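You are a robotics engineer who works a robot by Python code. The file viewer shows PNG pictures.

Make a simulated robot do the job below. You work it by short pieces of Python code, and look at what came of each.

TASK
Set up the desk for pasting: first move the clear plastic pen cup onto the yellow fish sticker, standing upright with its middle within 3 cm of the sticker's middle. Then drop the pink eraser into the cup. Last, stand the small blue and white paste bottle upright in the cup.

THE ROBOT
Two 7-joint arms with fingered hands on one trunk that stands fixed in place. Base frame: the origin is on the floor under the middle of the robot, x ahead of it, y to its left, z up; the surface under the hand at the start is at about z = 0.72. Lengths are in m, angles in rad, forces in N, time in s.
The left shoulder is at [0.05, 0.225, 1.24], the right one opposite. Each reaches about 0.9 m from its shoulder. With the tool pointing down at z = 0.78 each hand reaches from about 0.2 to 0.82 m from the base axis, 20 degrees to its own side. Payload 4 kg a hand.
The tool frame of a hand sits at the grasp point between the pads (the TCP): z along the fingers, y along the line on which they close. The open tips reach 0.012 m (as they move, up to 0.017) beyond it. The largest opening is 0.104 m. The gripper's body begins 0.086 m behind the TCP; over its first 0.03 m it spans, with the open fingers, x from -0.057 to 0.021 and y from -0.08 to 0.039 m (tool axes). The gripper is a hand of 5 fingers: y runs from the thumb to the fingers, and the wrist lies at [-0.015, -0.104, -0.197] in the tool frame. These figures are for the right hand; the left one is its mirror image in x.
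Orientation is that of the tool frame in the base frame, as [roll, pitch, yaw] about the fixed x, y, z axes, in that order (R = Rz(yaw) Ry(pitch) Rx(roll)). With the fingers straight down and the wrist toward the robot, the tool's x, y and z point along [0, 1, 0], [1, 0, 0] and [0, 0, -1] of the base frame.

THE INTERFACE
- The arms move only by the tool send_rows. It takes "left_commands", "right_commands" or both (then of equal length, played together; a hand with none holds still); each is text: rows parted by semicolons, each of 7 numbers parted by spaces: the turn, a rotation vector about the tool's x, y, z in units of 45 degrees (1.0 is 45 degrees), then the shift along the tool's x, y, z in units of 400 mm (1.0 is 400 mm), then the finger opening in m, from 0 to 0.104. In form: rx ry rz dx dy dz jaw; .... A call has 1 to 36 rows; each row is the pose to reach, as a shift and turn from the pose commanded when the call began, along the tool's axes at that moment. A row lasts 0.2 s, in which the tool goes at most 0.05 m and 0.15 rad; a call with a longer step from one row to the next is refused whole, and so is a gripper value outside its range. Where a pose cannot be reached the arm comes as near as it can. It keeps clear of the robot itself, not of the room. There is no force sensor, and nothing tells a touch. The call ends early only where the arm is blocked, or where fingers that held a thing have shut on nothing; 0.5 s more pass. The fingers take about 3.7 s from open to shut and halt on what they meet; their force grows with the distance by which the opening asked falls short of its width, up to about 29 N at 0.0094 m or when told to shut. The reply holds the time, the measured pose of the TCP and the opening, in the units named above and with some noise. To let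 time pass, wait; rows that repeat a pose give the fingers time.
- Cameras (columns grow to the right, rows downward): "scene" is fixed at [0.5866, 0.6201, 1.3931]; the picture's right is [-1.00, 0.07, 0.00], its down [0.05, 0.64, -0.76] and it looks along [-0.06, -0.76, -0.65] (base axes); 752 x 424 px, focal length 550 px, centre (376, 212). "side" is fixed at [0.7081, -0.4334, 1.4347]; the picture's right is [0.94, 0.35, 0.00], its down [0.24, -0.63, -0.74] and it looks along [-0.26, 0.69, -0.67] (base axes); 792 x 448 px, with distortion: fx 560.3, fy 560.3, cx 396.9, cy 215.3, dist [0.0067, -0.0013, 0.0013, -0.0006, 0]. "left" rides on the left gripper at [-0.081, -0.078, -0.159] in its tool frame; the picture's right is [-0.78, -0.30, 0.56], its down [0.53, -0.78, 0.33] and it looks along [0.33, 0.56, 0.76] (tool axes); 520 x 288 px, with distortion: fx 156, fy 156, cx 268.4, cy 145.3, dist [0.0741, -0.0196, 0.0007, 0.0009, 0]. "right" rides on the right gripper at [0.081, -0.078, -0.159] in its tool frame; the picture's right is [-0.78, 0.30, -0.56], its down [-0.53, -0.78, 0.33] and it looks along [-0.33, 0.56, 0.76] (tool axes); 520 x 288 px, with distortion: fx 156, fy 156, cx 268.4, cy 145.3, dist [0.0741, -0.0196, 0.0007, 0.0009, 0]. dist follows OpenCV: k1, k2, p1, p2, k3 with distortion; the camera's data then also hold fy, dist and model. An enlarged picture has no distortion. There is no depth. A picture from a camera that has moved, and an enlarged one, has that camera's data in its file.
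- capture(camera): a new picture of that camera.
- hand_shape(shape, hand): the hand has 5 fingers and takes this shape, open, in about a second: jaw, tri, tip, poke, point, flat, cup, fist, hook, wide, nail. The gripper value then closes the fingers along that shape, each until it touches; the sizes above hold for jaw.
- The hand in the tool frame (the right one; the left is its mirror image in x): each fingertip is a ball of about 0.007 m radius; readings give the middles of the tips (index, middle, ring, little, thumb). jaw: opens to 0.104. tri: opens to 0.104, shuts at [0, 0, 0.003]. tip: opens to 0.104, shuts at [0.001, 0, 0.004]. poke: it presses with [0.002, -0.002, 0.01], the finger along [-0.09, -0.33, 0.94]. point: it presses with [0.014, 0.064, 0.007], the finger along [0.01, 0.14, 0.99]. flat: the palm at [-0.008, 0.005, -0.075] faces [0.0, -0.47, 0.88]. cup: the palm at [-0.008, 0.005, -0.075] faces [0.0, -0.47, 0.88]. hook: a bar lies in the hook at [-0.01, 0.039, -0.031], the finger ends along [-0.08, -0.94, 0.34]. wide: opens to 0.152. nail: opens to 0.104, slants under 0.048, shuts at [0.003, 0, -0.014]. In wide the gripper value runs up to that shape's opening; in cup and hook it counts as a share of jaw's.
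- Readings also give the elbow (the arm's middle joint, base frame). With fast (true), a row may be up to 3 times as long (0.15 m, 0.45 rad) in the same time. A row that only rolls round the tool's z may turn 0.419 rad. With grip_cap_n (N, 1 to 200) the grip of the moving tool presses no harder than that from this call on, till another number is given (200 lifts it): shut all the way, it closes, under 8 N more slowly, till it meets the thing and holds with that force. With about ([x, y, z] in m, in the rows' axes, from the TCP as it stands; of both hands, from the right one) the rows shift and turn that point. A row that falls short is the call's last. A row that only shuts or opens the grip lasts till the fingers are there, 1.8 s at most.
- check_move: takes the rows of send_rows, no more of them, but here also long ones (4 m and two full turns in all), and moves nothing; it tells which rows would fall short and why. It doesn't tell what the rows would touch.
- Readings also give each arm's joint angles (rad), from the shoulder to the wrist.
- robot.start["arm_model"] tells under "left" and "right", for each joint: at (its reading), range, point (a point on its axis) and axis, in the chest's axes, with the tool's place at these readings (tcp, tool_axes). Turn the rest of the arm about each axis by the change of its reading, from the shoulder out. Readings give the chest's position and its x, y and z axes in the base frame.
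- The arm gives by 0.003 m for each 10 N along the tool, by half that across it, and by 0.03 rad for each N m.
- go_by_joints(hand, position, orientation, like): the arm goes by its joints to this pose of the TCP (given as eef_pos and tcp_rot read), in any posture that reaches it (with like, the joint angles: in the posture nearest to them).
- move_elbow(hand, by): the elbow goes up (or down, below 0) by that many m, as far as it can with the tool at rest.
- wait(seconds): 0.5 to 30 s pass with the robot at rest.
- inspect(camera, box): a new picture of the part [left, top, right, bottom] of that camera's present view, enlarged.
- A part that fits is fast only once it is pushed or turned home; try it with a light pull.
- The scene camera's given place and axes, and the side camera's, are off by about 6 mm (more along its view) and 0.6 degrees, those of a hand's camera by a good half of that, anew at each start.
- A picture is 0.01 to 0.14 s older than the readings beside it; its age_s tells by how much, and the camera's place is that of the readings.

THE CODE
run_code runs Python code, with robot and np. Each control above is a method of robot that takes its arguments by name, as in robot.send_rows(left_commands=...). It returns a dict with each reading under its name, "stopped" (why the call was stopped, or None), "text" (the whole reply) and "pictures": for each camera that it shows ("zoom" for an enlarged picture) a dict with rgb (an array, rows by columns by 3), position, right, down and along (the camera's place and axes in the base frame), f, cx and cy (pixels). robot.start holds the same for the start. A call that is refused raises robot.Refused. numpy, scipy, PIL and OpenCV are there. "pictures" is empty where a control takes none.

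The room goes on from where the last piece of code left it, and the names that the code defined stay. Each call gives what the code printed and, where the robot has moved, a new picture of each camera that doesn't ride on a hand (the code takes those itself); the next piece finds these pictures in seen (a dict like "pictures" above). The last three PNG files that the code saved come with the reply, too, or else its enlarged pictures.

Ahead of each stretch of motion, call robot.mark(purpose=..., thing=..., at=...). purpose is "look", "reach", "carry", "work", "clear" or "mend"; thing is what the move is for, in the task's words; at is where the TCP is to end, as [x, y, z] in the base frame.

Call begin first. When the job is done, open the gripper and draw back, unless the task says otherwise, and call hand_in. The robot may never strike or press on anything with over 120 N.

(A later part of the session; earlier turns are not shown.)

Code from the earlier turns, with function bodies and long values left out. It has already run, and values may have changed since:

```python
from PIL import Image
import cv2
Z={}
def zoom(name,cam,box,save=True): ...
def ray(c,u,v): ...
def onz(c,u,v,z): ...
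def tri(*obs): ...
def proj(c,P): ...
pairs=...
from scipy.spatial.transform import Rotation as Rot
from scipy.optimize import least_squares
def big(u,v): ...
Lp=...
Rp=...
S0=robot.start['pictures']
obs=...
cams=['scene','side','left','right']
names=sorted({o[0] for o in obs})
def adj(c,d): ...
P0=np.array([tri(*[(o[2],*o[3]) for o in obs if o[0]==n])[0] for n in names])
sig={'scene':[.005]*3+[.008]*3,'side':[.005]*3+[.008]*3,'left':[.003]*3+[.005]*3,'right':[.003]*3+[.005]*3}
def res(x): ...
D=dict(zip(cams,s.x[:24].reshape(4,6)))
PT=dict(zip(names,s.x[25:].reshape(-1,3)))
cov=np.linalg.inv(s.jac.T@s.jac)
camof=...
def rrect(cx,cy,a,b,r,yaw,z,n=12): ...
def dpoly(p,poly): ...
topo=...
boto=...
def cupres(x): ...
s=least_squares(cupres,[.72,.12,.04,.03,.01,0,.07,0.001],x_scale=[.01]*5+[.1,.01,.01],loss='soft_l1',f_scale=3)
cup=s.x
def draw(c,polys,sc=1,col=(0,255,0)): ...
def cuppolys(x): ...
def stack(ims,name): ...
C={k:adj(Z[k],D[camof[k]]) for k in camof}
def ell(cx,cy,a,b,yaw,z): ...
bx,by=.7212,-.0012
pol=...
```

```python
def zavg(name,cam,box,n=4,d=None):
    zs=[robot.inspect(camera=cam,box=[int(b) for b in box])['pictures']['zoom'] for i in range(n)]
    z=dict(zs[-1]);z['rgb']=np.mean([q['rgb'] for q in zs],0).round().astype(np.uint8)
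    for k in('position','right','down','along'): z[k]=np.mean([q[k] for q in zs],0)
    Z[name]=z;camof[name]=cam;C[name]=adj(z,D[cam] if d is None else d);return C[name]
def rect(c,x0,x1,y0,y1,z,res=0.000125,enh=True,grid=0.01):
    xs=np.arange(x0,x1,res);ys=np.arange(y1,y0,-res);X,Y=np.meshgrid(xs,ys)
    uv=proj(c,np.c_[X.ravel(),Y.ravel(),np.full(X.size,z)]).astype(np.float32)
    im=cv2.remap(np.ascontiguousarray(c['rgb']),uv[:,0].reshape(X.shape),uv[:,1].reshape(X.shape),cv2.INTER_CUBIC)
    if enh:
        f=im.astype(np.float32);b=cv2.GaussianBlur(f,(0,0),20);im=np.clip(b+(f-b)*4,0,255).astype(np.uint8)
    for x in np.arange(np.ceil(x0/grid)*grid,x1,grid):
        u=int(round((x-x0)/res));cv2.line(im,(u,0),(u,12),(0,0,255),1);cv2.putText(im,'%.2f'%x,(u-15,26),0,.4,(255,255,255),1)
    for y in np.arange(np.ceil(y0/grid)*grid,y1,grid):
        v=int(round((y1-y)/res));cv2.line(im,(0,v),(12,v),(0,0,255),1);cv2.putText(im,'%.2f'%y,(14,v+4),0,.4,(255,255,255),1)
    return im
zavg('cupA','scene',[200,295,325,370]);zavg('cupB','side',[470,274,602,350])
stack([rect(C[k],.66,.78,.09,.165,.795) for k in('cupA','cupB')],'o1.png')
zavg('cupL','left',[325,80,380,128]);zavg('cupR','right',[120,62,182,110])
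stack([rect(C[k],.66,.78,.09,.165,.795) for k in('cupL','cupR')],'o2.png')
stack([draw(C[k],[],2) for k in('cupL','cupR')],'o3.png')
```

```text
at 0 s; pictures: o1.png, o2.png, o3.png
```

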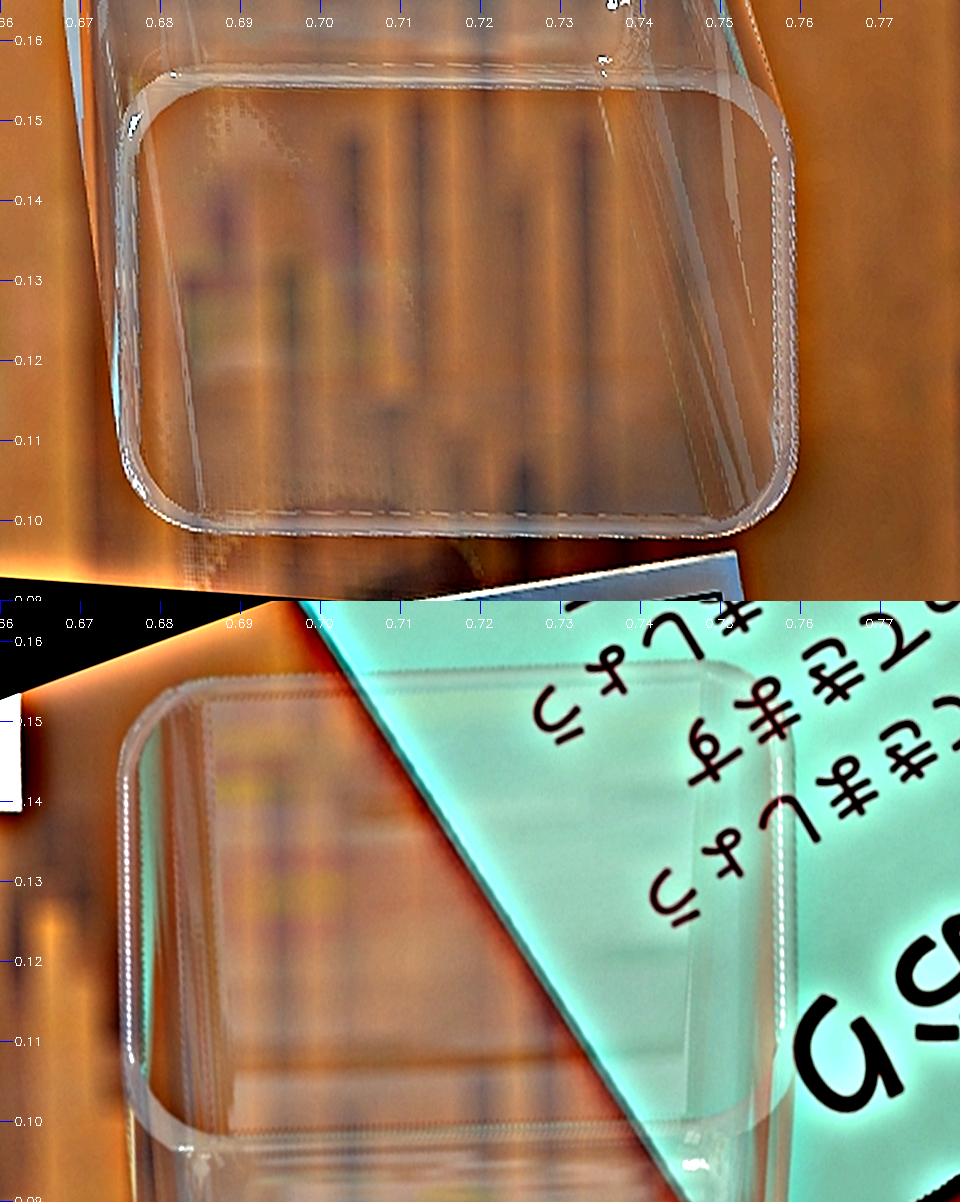

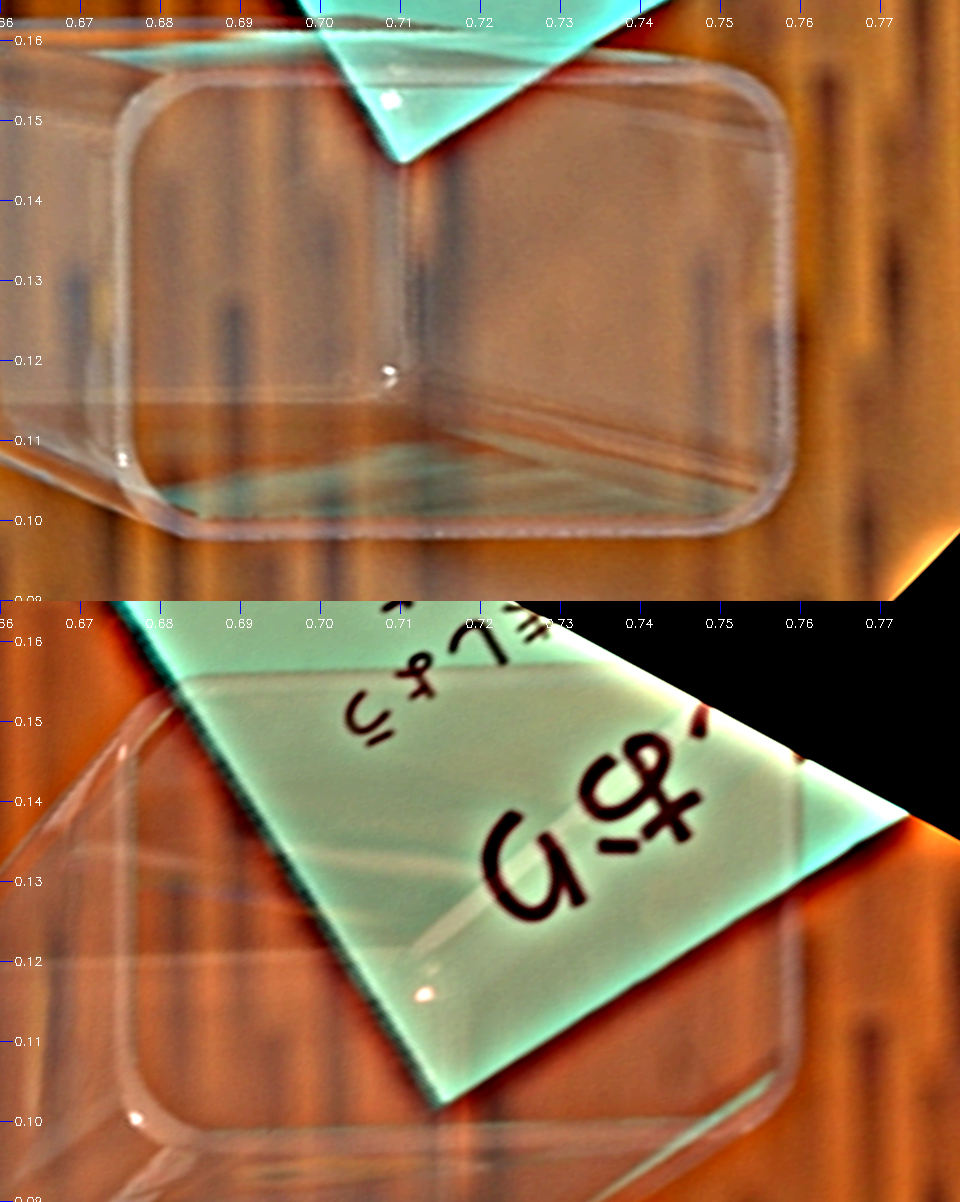

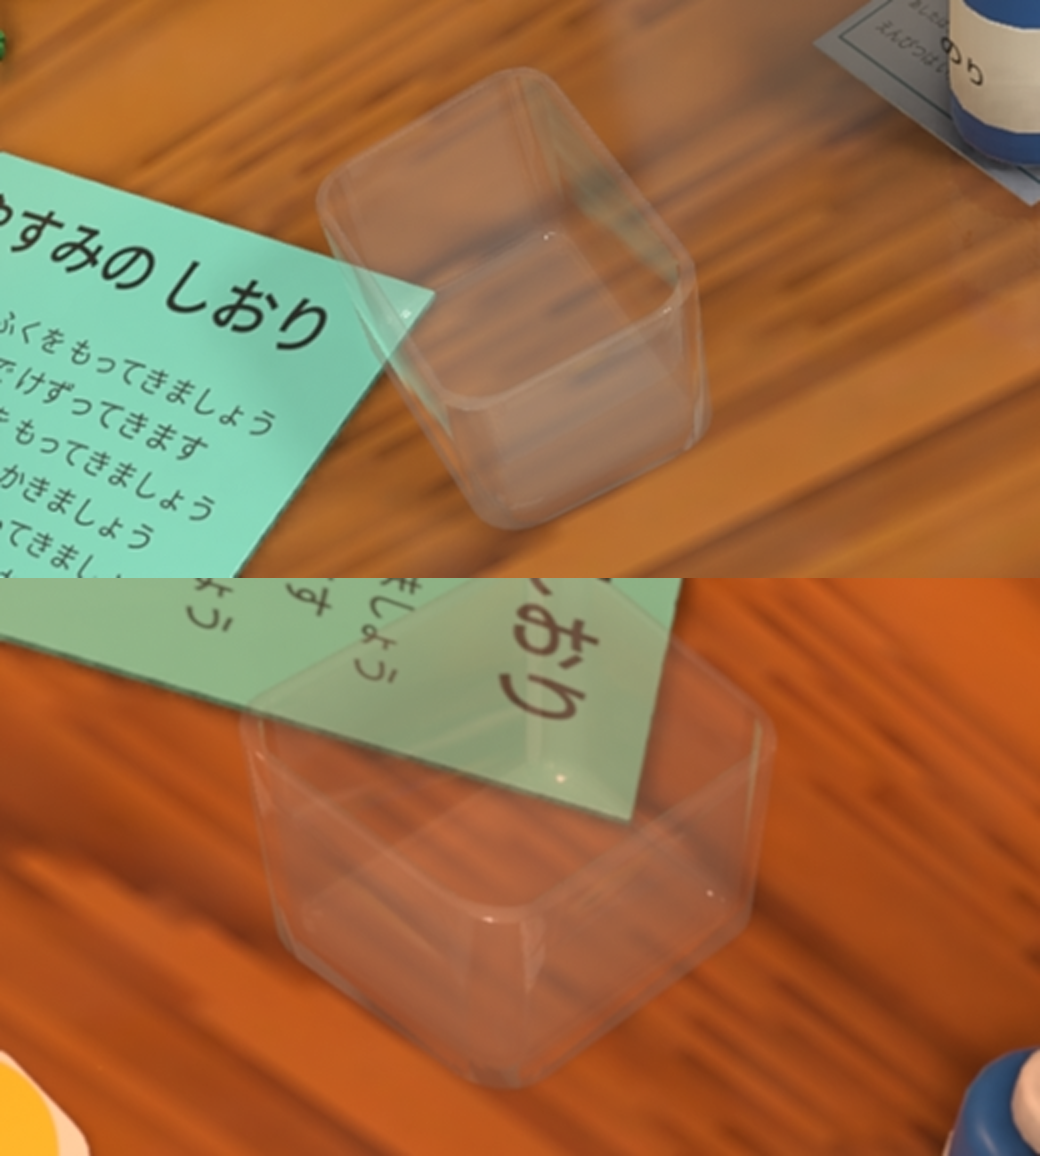

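```python
from scipy.spatial.transform import Slerp
# sticker middle
im=rect(C['z1'],.53,.65,.08,.20,.7202,res=.00025,enh=False).astype(int)
m=((im[...,0]>225)&(im[...,1]>185)).astype(np.uint8);m[:32]=0;m[:,:48]=0
cn=max(cv2.findContours(m,cv2.RETR_EXTERNAL,cv2.CHAIN_APPROX_NONE)[0],key=cv2.contourArea);M=cv2.moments(cn)
print('centroid',.53+M['m10']/M['m00']*.00025,.2-M['m01']/M['m00']*.00025);rr=cv2.minAreaRect(cn);print('box',.53+rr[0][0]*.00025,.2-rr[0][1]*.00025,np.array(rr[1])*.00025)
r=robot.capture(camera='left');print([k for k in r]);print(r['text'])
def Rdown(yaw): return Rot.from_euler('xyz',[np.pi,0,yaw])
CMD={'left':[np.array([.4852,.2833,1.0758]),Rdown(1.680),.104],'right':[np.array([.5544,-.1596,1.0412]),Rdown(1.680),.104]}
def bez(P,n=400):
    P=[np.array(p,float) for p in P];t=np.linspace(0,1,n)[:,None];Q=[np.tile(p,(n,1)) for p in P]
    while len(Q)>1: Q=[a*(1-t)+b*t for a,b in zip(Q[:-1],Q[1:])]
    return Q[0]
def plan(h,pts,R1=None,jaw=None,v=.035,w=.12,rspan=(0,1),jspan=(0,1),nmin=2):
    p0,R0,j0=CMD[h];R1=R0 if R1 is None else R1;jaw=j0 if jaw is None else jaw
    B=bez([p0]+list(pts));s=np.r_[0,np.cumsum(np.linalg.norm(np.diff(B,axis=0),axis=1))]+np.arange(len(B))*1e-12
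    sl=Slerp([0,1],Rot.concatenate([R0,R1]))
    for n in range(nmin,37):
        t=(np.arange(n)+.5)/n;sp=np.minimum(1,np.minimum(t,1-t)/.3)**.9;u=np.cumsum(sp)/sp.sum()
        P=np.c_[[np.interp(u*s[-1],s,B[:,i]) for i in range(3)]].T
        ur=np.clip((u-rspan[0])/(rspan[1]-rspan[0]),0,1);uj=np.clip(((np.arange(n)+1)/n-jspan[0])/(jspan[1]-jspan[0]),0,1)
        if np.linalg.norm(np.diff(np.vstack([p0,P]),axis=0),axis=1).max()<=v and np.diff(np.r_[0,ur]).max()*(R0.inv()*R1).magnitude()<=w: break
    return [(P[i],sl(ur[i]),j0+(jaw-j0)*uj[i]) for i in range(n)]
def rows(h,L):
    p0,R0,_=CMD[h]
    return '; '.join(' '.join('%.5f'%x for x in [*((R0.inv()*R).as_rotvec()/(np.pi/4)),*(R0.inv().apply(p-p0)/.4),min(max(j,0),.104)]) for p,R,j in L)
def chk(h,L): print(robot.check_move(**{h+'_commands':rows(h,L)})['text'])
def go(h,L,**kw):
    global last
    r=robot.send_rows(**{h+'_commands':rows(h,L)},**kw);CMD[h]=[np.array(L[-1][0]),L[-1][1],L[-1][2]];last=r
    print(len(L),'rows; stopped',r['stopped'],'t',r['time_s'],'cmd',CMD[h][0],'pos',r[h+'_eef_pos'],'rot',r[h+'_tcp_rot'],'w',r[h+'_width']);print(' tips',r[h+'_fingertips'])
    return r
Lc=plan('left',[(.62,.19,1.03),(.7175,.119,.98),(.7175,.119,.83)],Rdown(np.pi/2+.005))
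chk('left',Lc+[(np.array([.7175,.119,.777]),Lc[-1][1],.104),(np.array([.59,.136,.777]),Lc[-1][1],.104)]);print(len(Lc))
chk('right',[(np.array(p),Rdown(np.radians(y)),.04) for p,y in [((.575,-.052,.8),181),((.575,-.052,.735),181),((.575,-.052,.85),170),((.57,.144,.85),90),((.57,.144,.81),90),((.72,0,.88),100),((.72,0,.812),100),((.72,0,.91),100),((.607,.144,.91),100),((.607,.144,.815),100)]])
```

```text
centroid 0.590395408230955 0.14197461547306323
box 0.5925685501098633 0.14350653076171876 [0.0434 0.076 ]
['stopped', 'text', 'taken', 'pictures']
taken
every row is in reach
left fingertips at the last pose, as now bent (base frame): [[0.648, 0.131, 0.774], [0.649, 0.148, 0.773], [0.65, 0.165, 0.777], [0.647, 0.179, 0.796], [0.531, 0.136, 0.775]]
17
every row is in reach
right fingertips at the last pose, as now bent (base frame): [[0.663, 0.16, 0.813], [0.667, 0.143, 0.812], [0.67, 0.127, 0.816], [0.67, 0.112, 0.835], [0.549, 0.134, 0.814]]
at 0 s; pictures: scene, side
```

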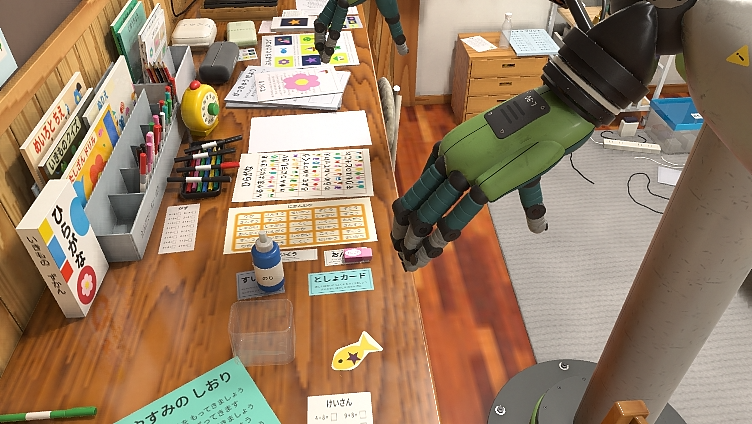

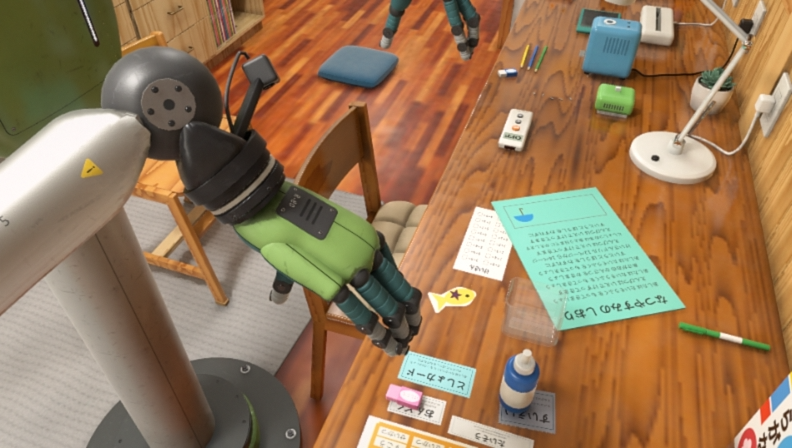

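```python
robot.mark(purpose='reach',thing='clear plastic pen cup',at=[.7175,.119,.775])
Lc=plan('left',[(.62,.19,1.03),(.7175,.119,.98),(.7175,.119,.822)],Rdown(np.pi/2+.005),v=.04)
r=go('left',Lc)
def zat(name,cam,P,w,n=2,d=None):
    c=robot.capture(camera=cam)['pictures'][cam];u,v=proj(c,P)[0];H,W=c['rgb'].shape[:2];h=w*H/W
    return zavg(name,cam,[max(u-w/2,0),max(v-h/2,0),min(u+w/2,W),min(v+h/2,H)],n,np.zeros(6) if cam in('left','right') and d is None else d)
def tipsw(h,r): return CMD[h][0]+CMD[h][1].apply(np.array(r[h+'_fingertips']))
def balls(c,T,rad=.007):
    out=[];t=np.linspace(0,2*np.pi,30)[:,None]
    for p in T:
        d=p-c['position'];d/=np.linalg.norm(d);a=np.cross(d,[0,0,1]);a/=np.linalg.norm(a);b=np.cross(d,a);out.append(p+rad*(a*np.cos(t)+b*np.sin(t)))
    return out
cup=np.array([.7173,.1272,.0425,.0295,.012,.005,.075,0])
T=tipsw('left',r)
a=zat('a','scene',[.7175,.127,.81],170);b=zat('b','side',[.7175,.127,.81],190);c=zat('c','left',[.7175,.127,.79],190)
stack([draw(q,cuppolys(cup)+balls(q,T)) for q in(a,b)],'o1.png');stack([draw(c,cuppolys(cup)+balls(c,T),2)],'o2.png')
```

```text
15 rows; stopped None t 3.4 cmd [0.7175 0.119  0.822 ] pos [0.7174, 0.1189, 0.8227] rot [3.14, 0.003, 1.582] w 0.1037
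 tips [[-0.0067, 0.0578, 0.0033], [0.0117, 0.0593, 0.0038], [0.0276, 0.0601, -0.0007], [0.0426, 0.0574, -0.0195], [-0.0007, -0.0596, 0.0014]]
at 3 s; pictures: scene, side, o1.png, o2.png
```

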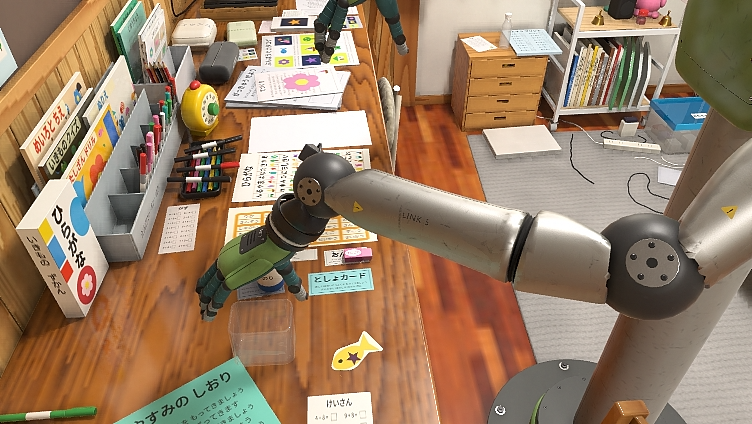

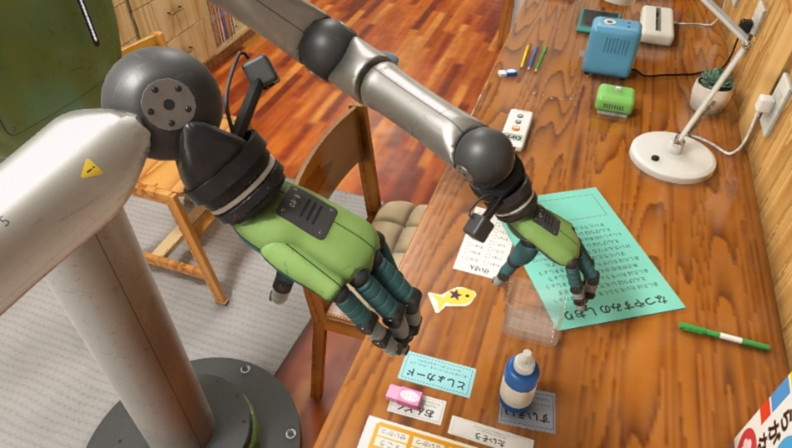

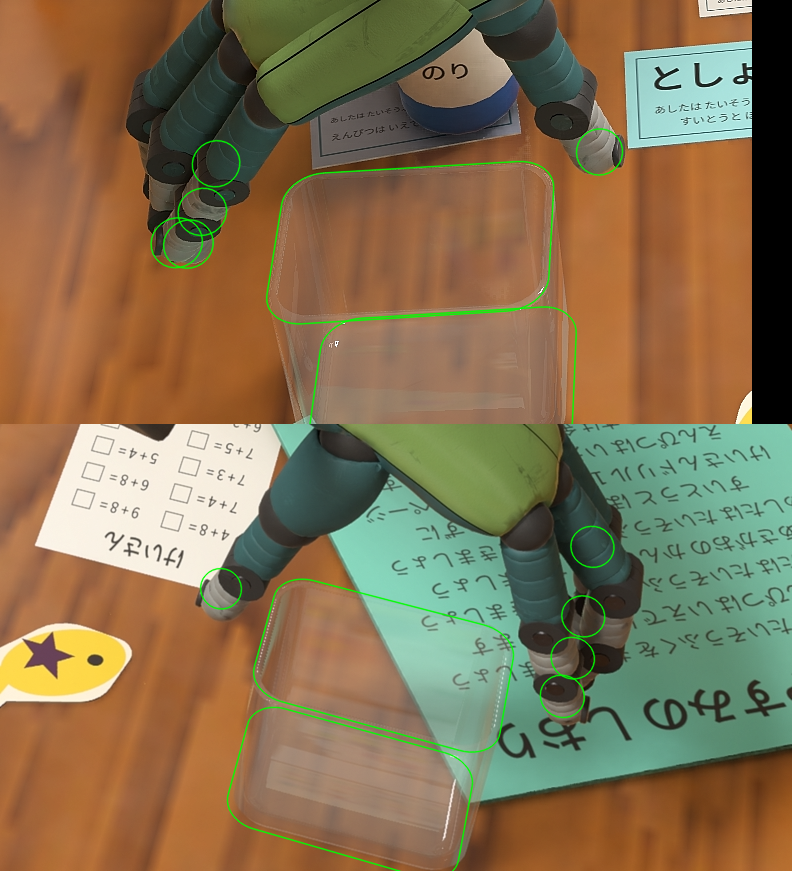

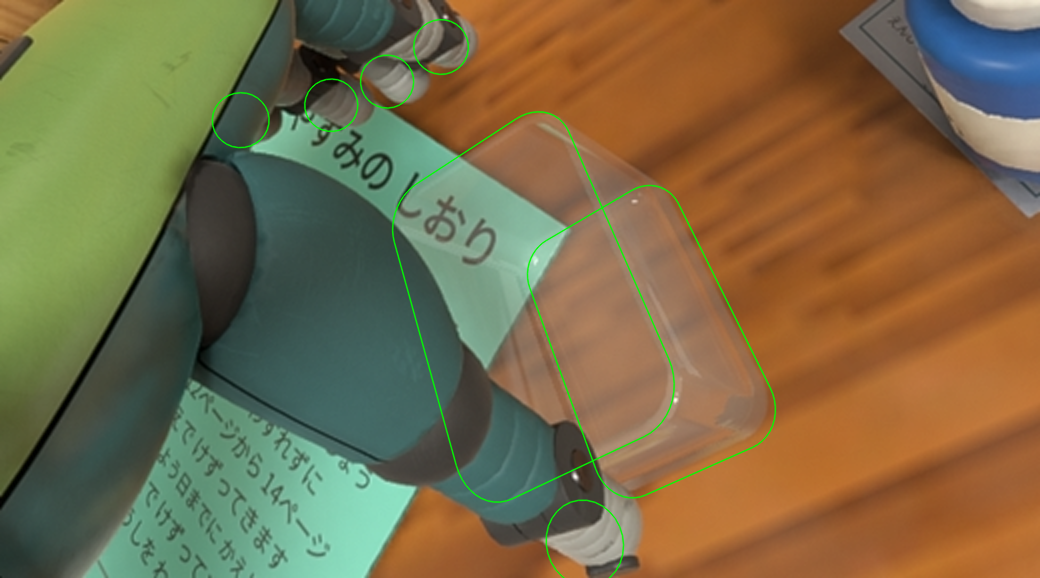

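```python
def totool(h,p): return CMD[h][1].inv().apply(np.array(p)-CMD[h][0])
for n,o in {'thumb IP':[(a,566,105),(b,241,573-424)],'thumb MP':[(a,522,30),(b,287,522-424)],'thumb end':[(a,606,160),(b,217,605-424)],'IPaxle':[(b,243,584-424),(c,577/2,476/2)]}.items():
    p,e=tri(*o);print(n,totool('left',p),e)
q=zat('t1','scene',T[4]+[0.01,0,.01],70);q2=zat('t2','side',T[4]+[0.01,0,.01],70)
stack([q['rgb'],q2['rgb']],'o1.png')
```

```text
thumb IP [-0.0059 -0.0521 -0.0147] [0.0012, 0.0012]
thumb MP [-0.0077 -0.0413 -0.0463] [0.0004, 0.0004]
thumb end [-0.0028 -0.0603  0.0081] [0.0007, 0.0007]
IPaxle [-0.0116 -0.0519 -0.0153] [0.0004, 0.0004]
at 3 s; pictures: o1.png
```

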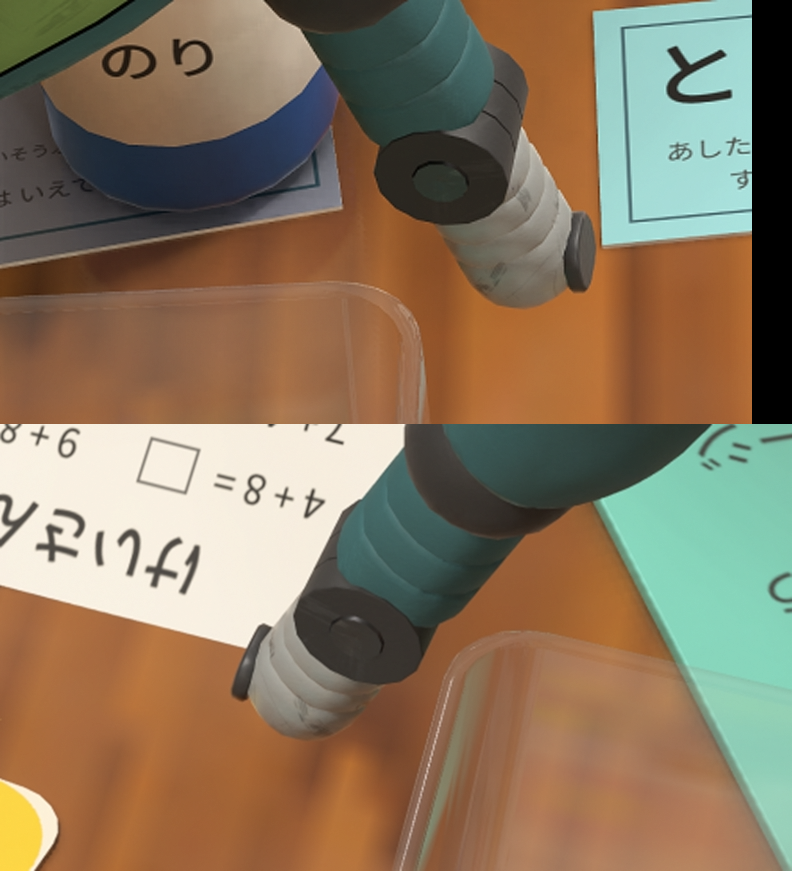

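```python
robot.mark(purpose='reach',thing='clear plastic pen cup',at=[.7158,.120,.784])
r=go('left',plan('left',[(.7158,.120,.805),(.7158,.120,.784)],v=.014))
def grip(h,j,n=1,**kw): return go(h,[(CMD[h][0],CMD[h][1],j)]*n,**kw)
r=grip('left',.072,grip_cap_n=10)
T=tipsw('left',r)
a=zat('a','scene',[.7175,.127,.78],170);b=zat('b','side',[.7175,.127,.78],190);c=zat('c','left',[.7175,.127,.78],220)
stack([draw(q,cuppolys(cup)) for q in(a,b)],'o1.png');stack([draw(c,cuppolys(cup),2)],'o2.png')
```

```text
4 rows; stopped None t 4.6 cmd [0.7158 0.12   0.784 ] pos [0.7146, 0.1201, 0.7845] rot [3.14, 0.003, 1.582] w 0.1037
 tips [[-0.0067, 0.0578, 0.0033], [0.0117, 0.0593, 0.0038], [0.0276, 0.0601, -0.0007], [0.0426, 0.0574, -0.0195], [-0.0007, -0.0596, 0.0014]]
1 rows; stopped None t 5.7 cmd [0.7158 0.12   0.784 ] pos [0.7146, 0.1201, 0.7846] rot [3.14, 0.003, 1.582] w 0.0822
 tips [[-0.0057, 0.0475, 0.0042], [0.0111, 0.0496, 0.0037], [0.028, 0.0481, -0.0002], [0.0438, 0.0485, -0.0132], [-0.0011, -0.0482, 0.003]]
at 6 s; pictures: scene, side, o1.png, o2.png
```

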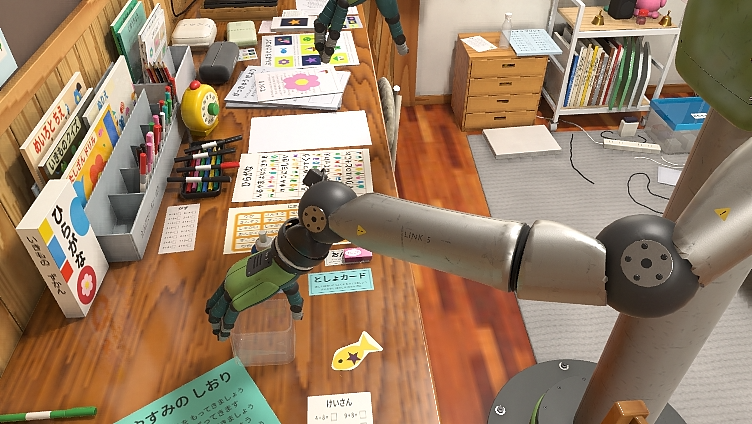

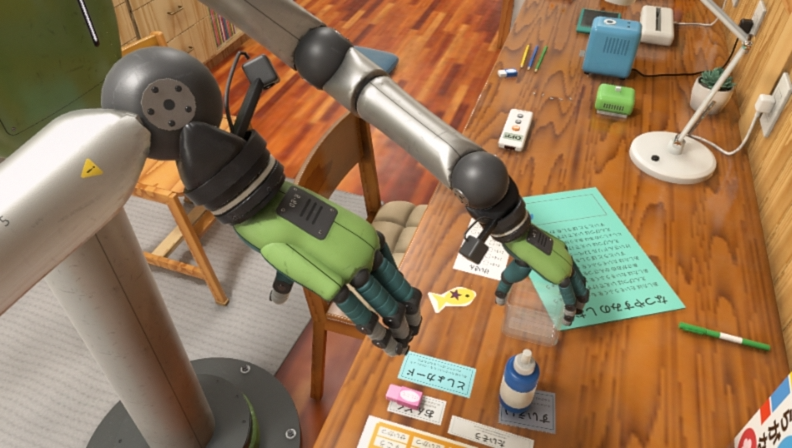

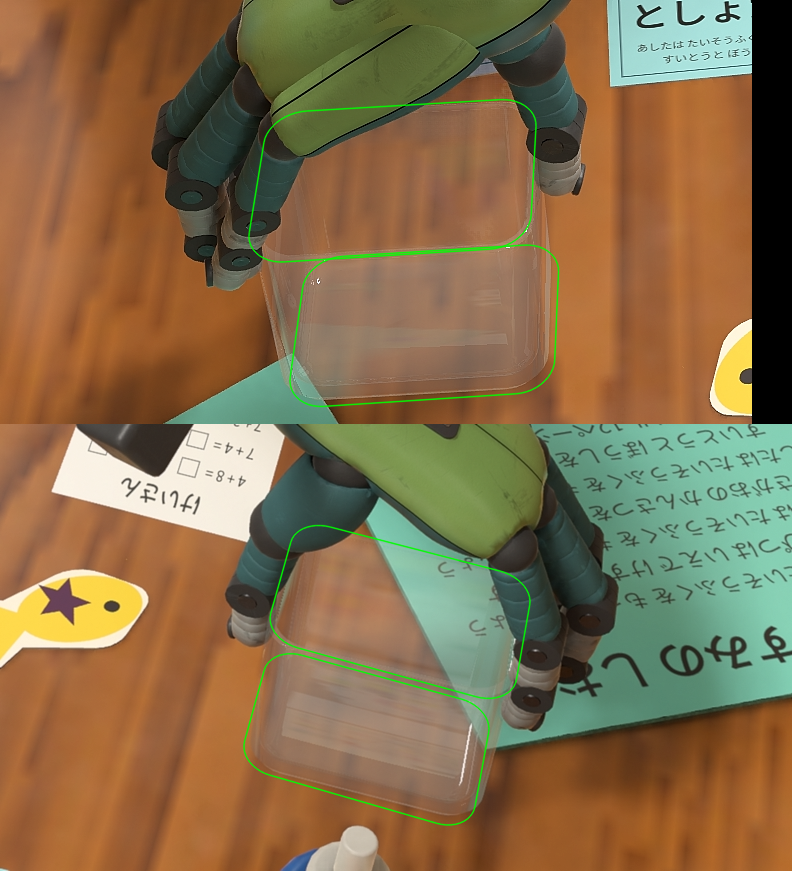

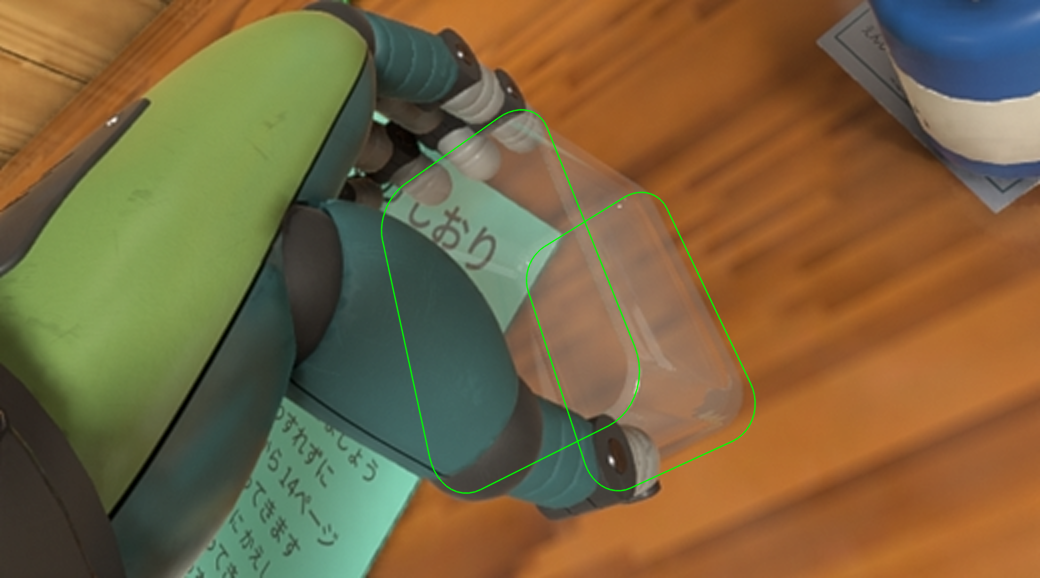

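```python
robot.mark(purpose='carry',thing='clear plastic pen cup',at=[.589,.1358,.7835])
r=go('left',plan('left',[(.7158,.120,.835),(.70,.122,.83),(.589,.1358,.845),(.589,.1358,.796)],v=.022))
def cupat(x,y,dz=0,yaw=.005): return [rrect(x,y,.0425,.0295,.012,yaw,z+dz) for z in(.795,.7205)]
P=[.5905,.143,.78]
a=zat('a','scene',P,170);b=zat('b','side',P,190);c=zat('c','left',P,220)
stack([draw(q,cupat(.5905,.143,.012)) for q in(a,b)],'o1.png');stack([draw(c,cupat(.5905,.143,.012),2)],'o2.png')
```

```text
11 rows; stopped None t 8.2 cmd [0.589  0.1358 0.796 ] pos [0.5879, 0.1368, 0.796] rot [3.139, -0.003, 1.574] w 0.083
 tips [[-0.0057, 0.0475, 0.0042], [0.011, 0.0484, 0.0039], [0.0263, 0.0489, -0.0001], [0.0438, 0.0485, -0.0132], [0.0, -0.0482, 0.0034]]
at 8 s; pictures: scene, side, o1.png, o2.png
```

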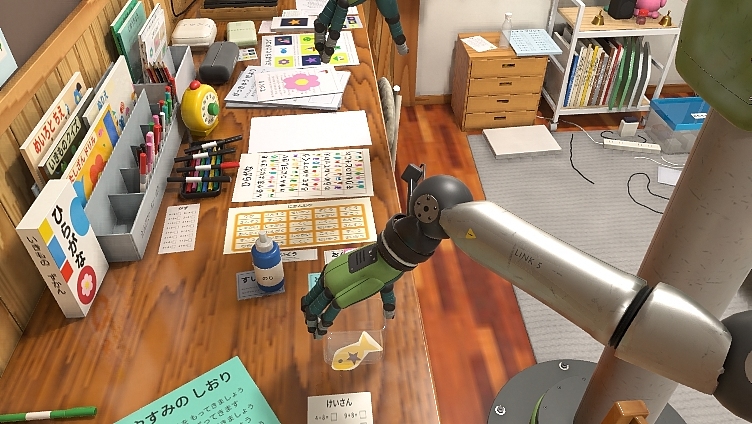

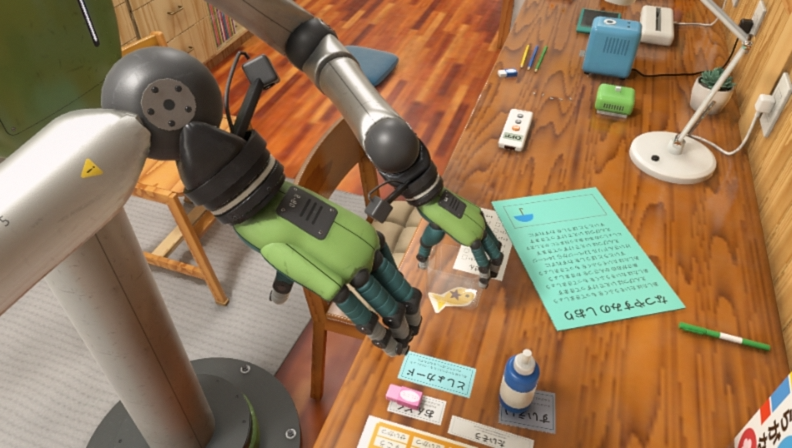

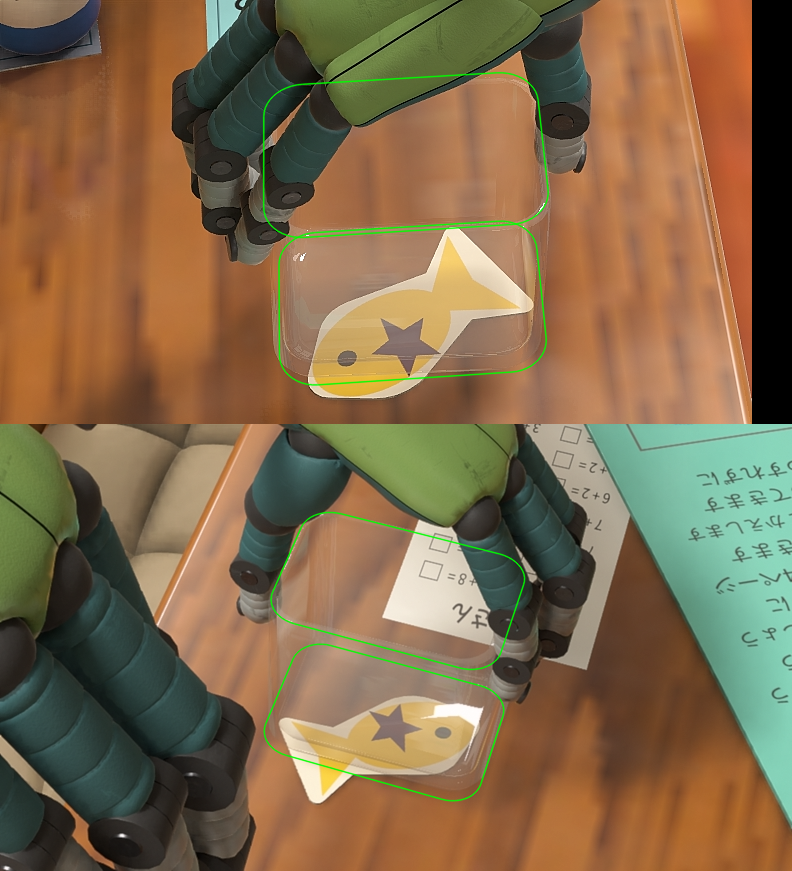

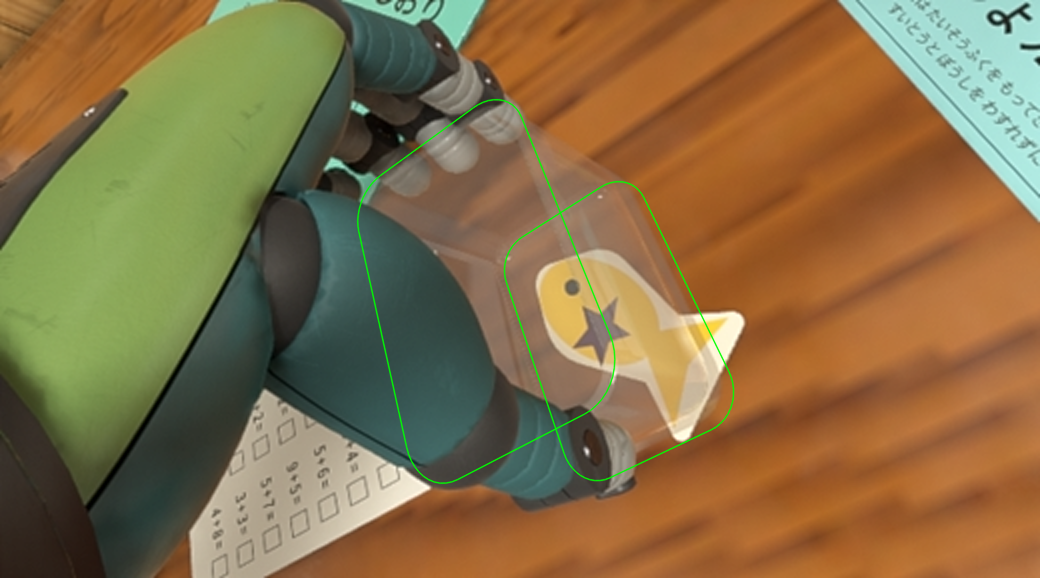

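```python
robot.mark(purpose='carry',thing='clear plastic pen cup',at=[.589,.1358,.783])
r=go('left',plan('left',[(.589,.1358,.783)],v=.007))
robot.mark(purpose='clear',thing='clear plastic pen cup',at=[.47,.37,1.02])
r=grip('left',.104)
r=go('left',plan('left',[(.588,.1358,.90),(.57,.17,.98),(.47,.37,1.02)],v=.042))
P=[.5905,.143,.76]
a=zat('a','scene',P,140,3);b=zat('b','side',P,140,3)
stack([rect(q,.53,.65,.105,.18,.7945) for q in(a,b)],'o1.png')
stack([draw(q,cupat(.5905,.143)) for q in(a,b)],'o2.png')
```

```text
2 rows; stopped None t 8.9 cmd [0.589  0.1358 0.783 ] pos [0.589, 0.1347, 0.7842] rot [3.139, -0.003, 1.573] w 0.083
 tips [[-0.0057, 0.0475, 0.0042], [0.011, 0.0484, 0.0039], [0.0263, 0.0489, -0.0001], [0.0438, 0.0485, -0.0132], [0.0, -0.0482, 0.0034]]
1 rows; stopped None t 10.7 cmd [0.589  0.1358 0.783 ] pos [0.5884, 0.1352, 0.7822] rot [3.139, -0.003, 1.574] w 0.1021
 tips [[-0.0058, 0.0591, 0.0025], [0.0108, 0.059, 0.0044], [0.027, 0.0584, -0.0006], [0.0429, 0.0583, -0.0194], [0.0001, -0.0602, 0.002]]
14 rows; stopped None t 13.9 cmd [0.47 0.37 1.02] pos [0.4698, 0.3708, 1.0205] rot [3.139, -0.003, 1.574] w 0.1021
 tips [[-0.0058, 0.0591, 0.0025], [0.0108, 0.059, 0.0044], [0.027, 0.0584, -0.0006], [0.0429, 0.0583, -0.0194], [0.0001, -0.0602, 0.002]]
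at 14 s; pictures: scene, side, o1.png, o2.png
```

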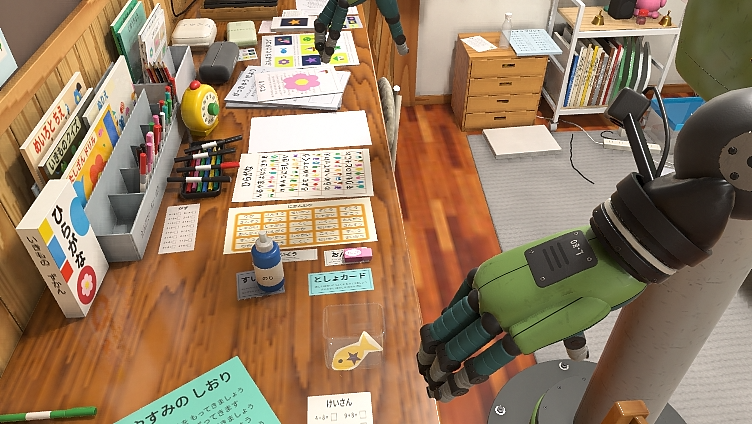

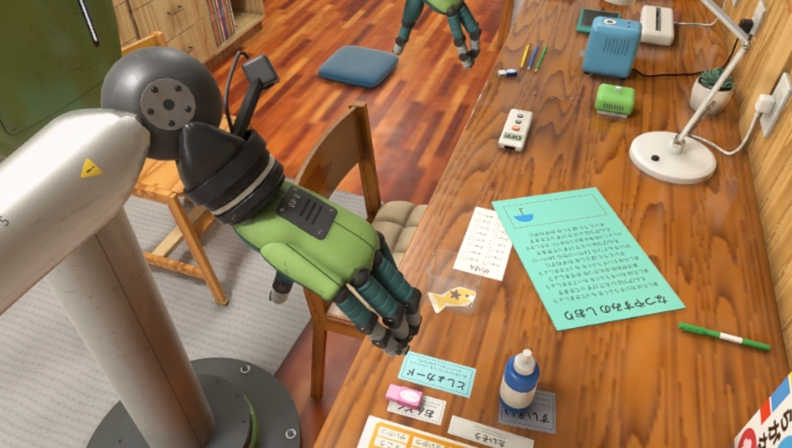

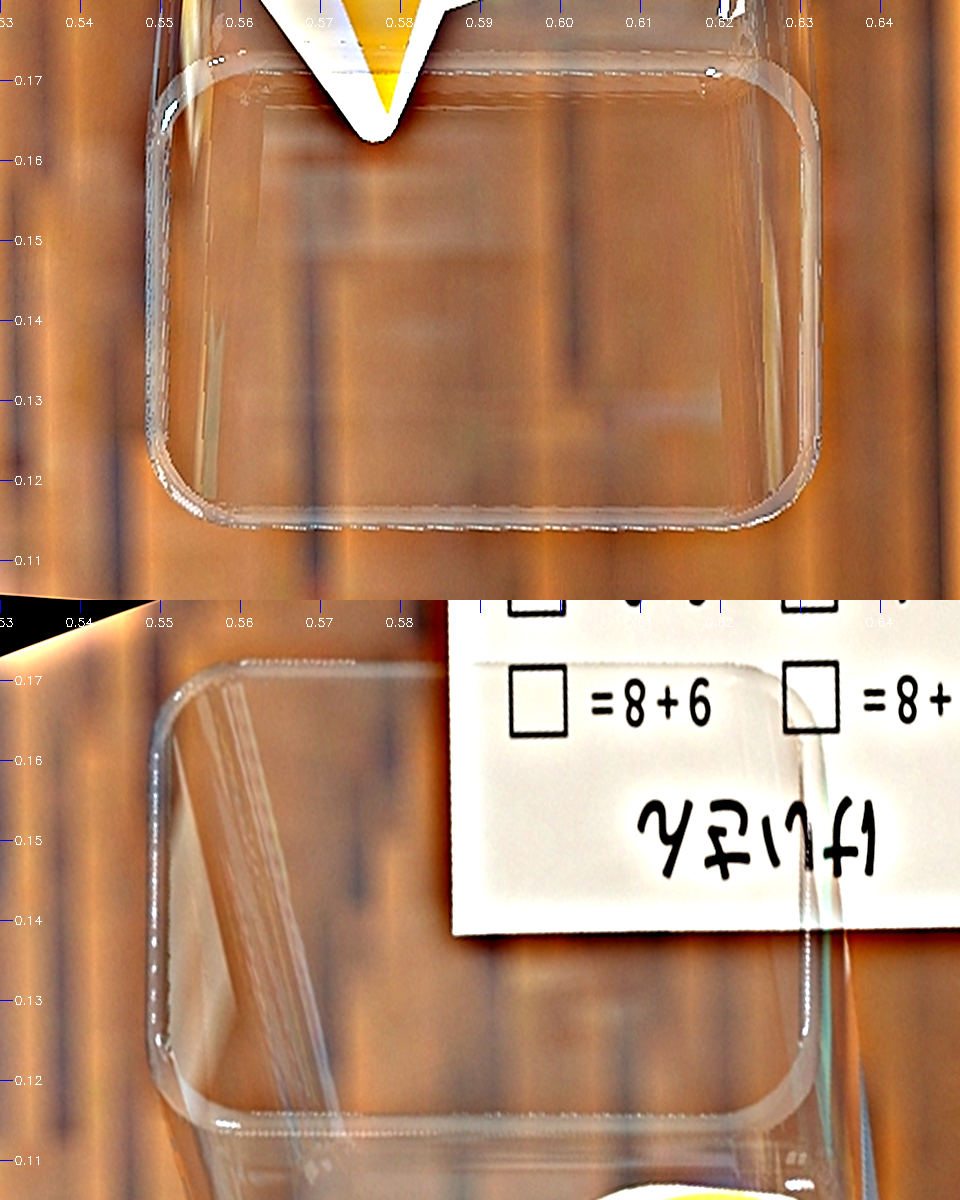

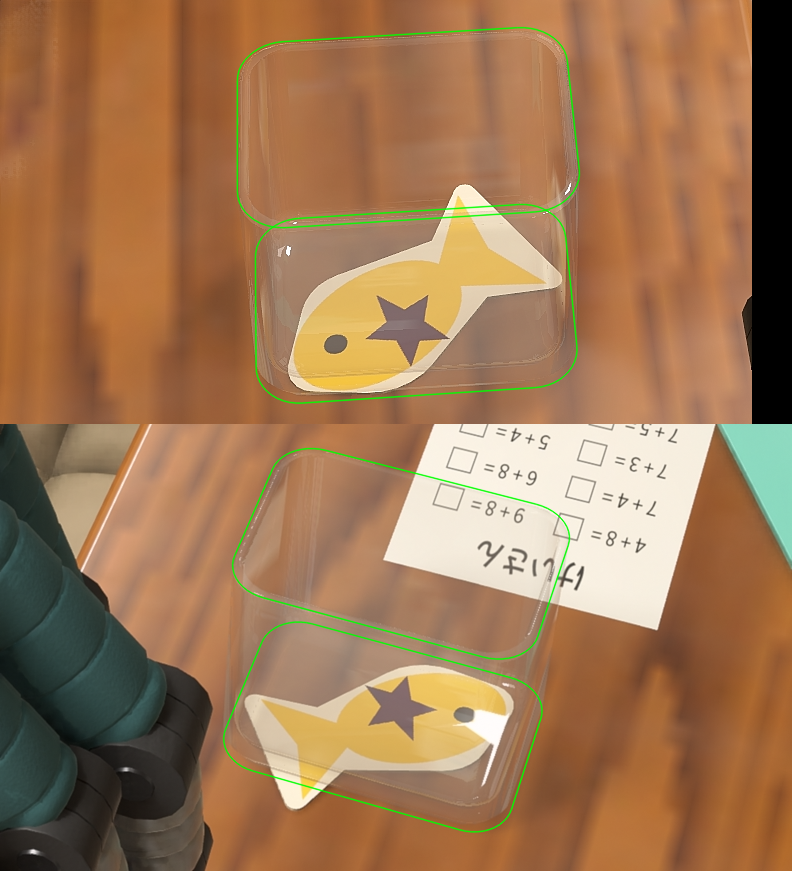

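```python
stack([rect(q,.53,.65,.105,.18,.725) for q in(a,b)],'o1.png')
c=zat('c','right',P,85,3);d=zat('d','left',P,100,3)
def enh(im,k=3,s=12):
    f=im.astype(np.float32);b=cv2.GaussianBlur(f,(0,0),s);return np.clip(b+(f-b)*k,0,255).astype(np.uint8)
stack([enh(draw(q,[],2)) for q in(c,d)],'o2.png')
Le=plan('right',[(.56,-.12,.96),(.575,-.052,.90),(.575,-.052,.77)],Rdown(np.pi+.02),.04,rspan=(0,.9));print(len(Le));chk('right',Le)
```

```text
20
every row is in reach
right fingertips at the last pose, as now bent (base frame): [[0.567, 0.006, 0.768], [0.584, 0.007, 0.767], [0.601, 0.008, 0.771], [0.616, 0.006, 0.79], [0.576, -0.111, 0.769]]
at 14 s; pictures: scene, side, o1.png, o2.png
```

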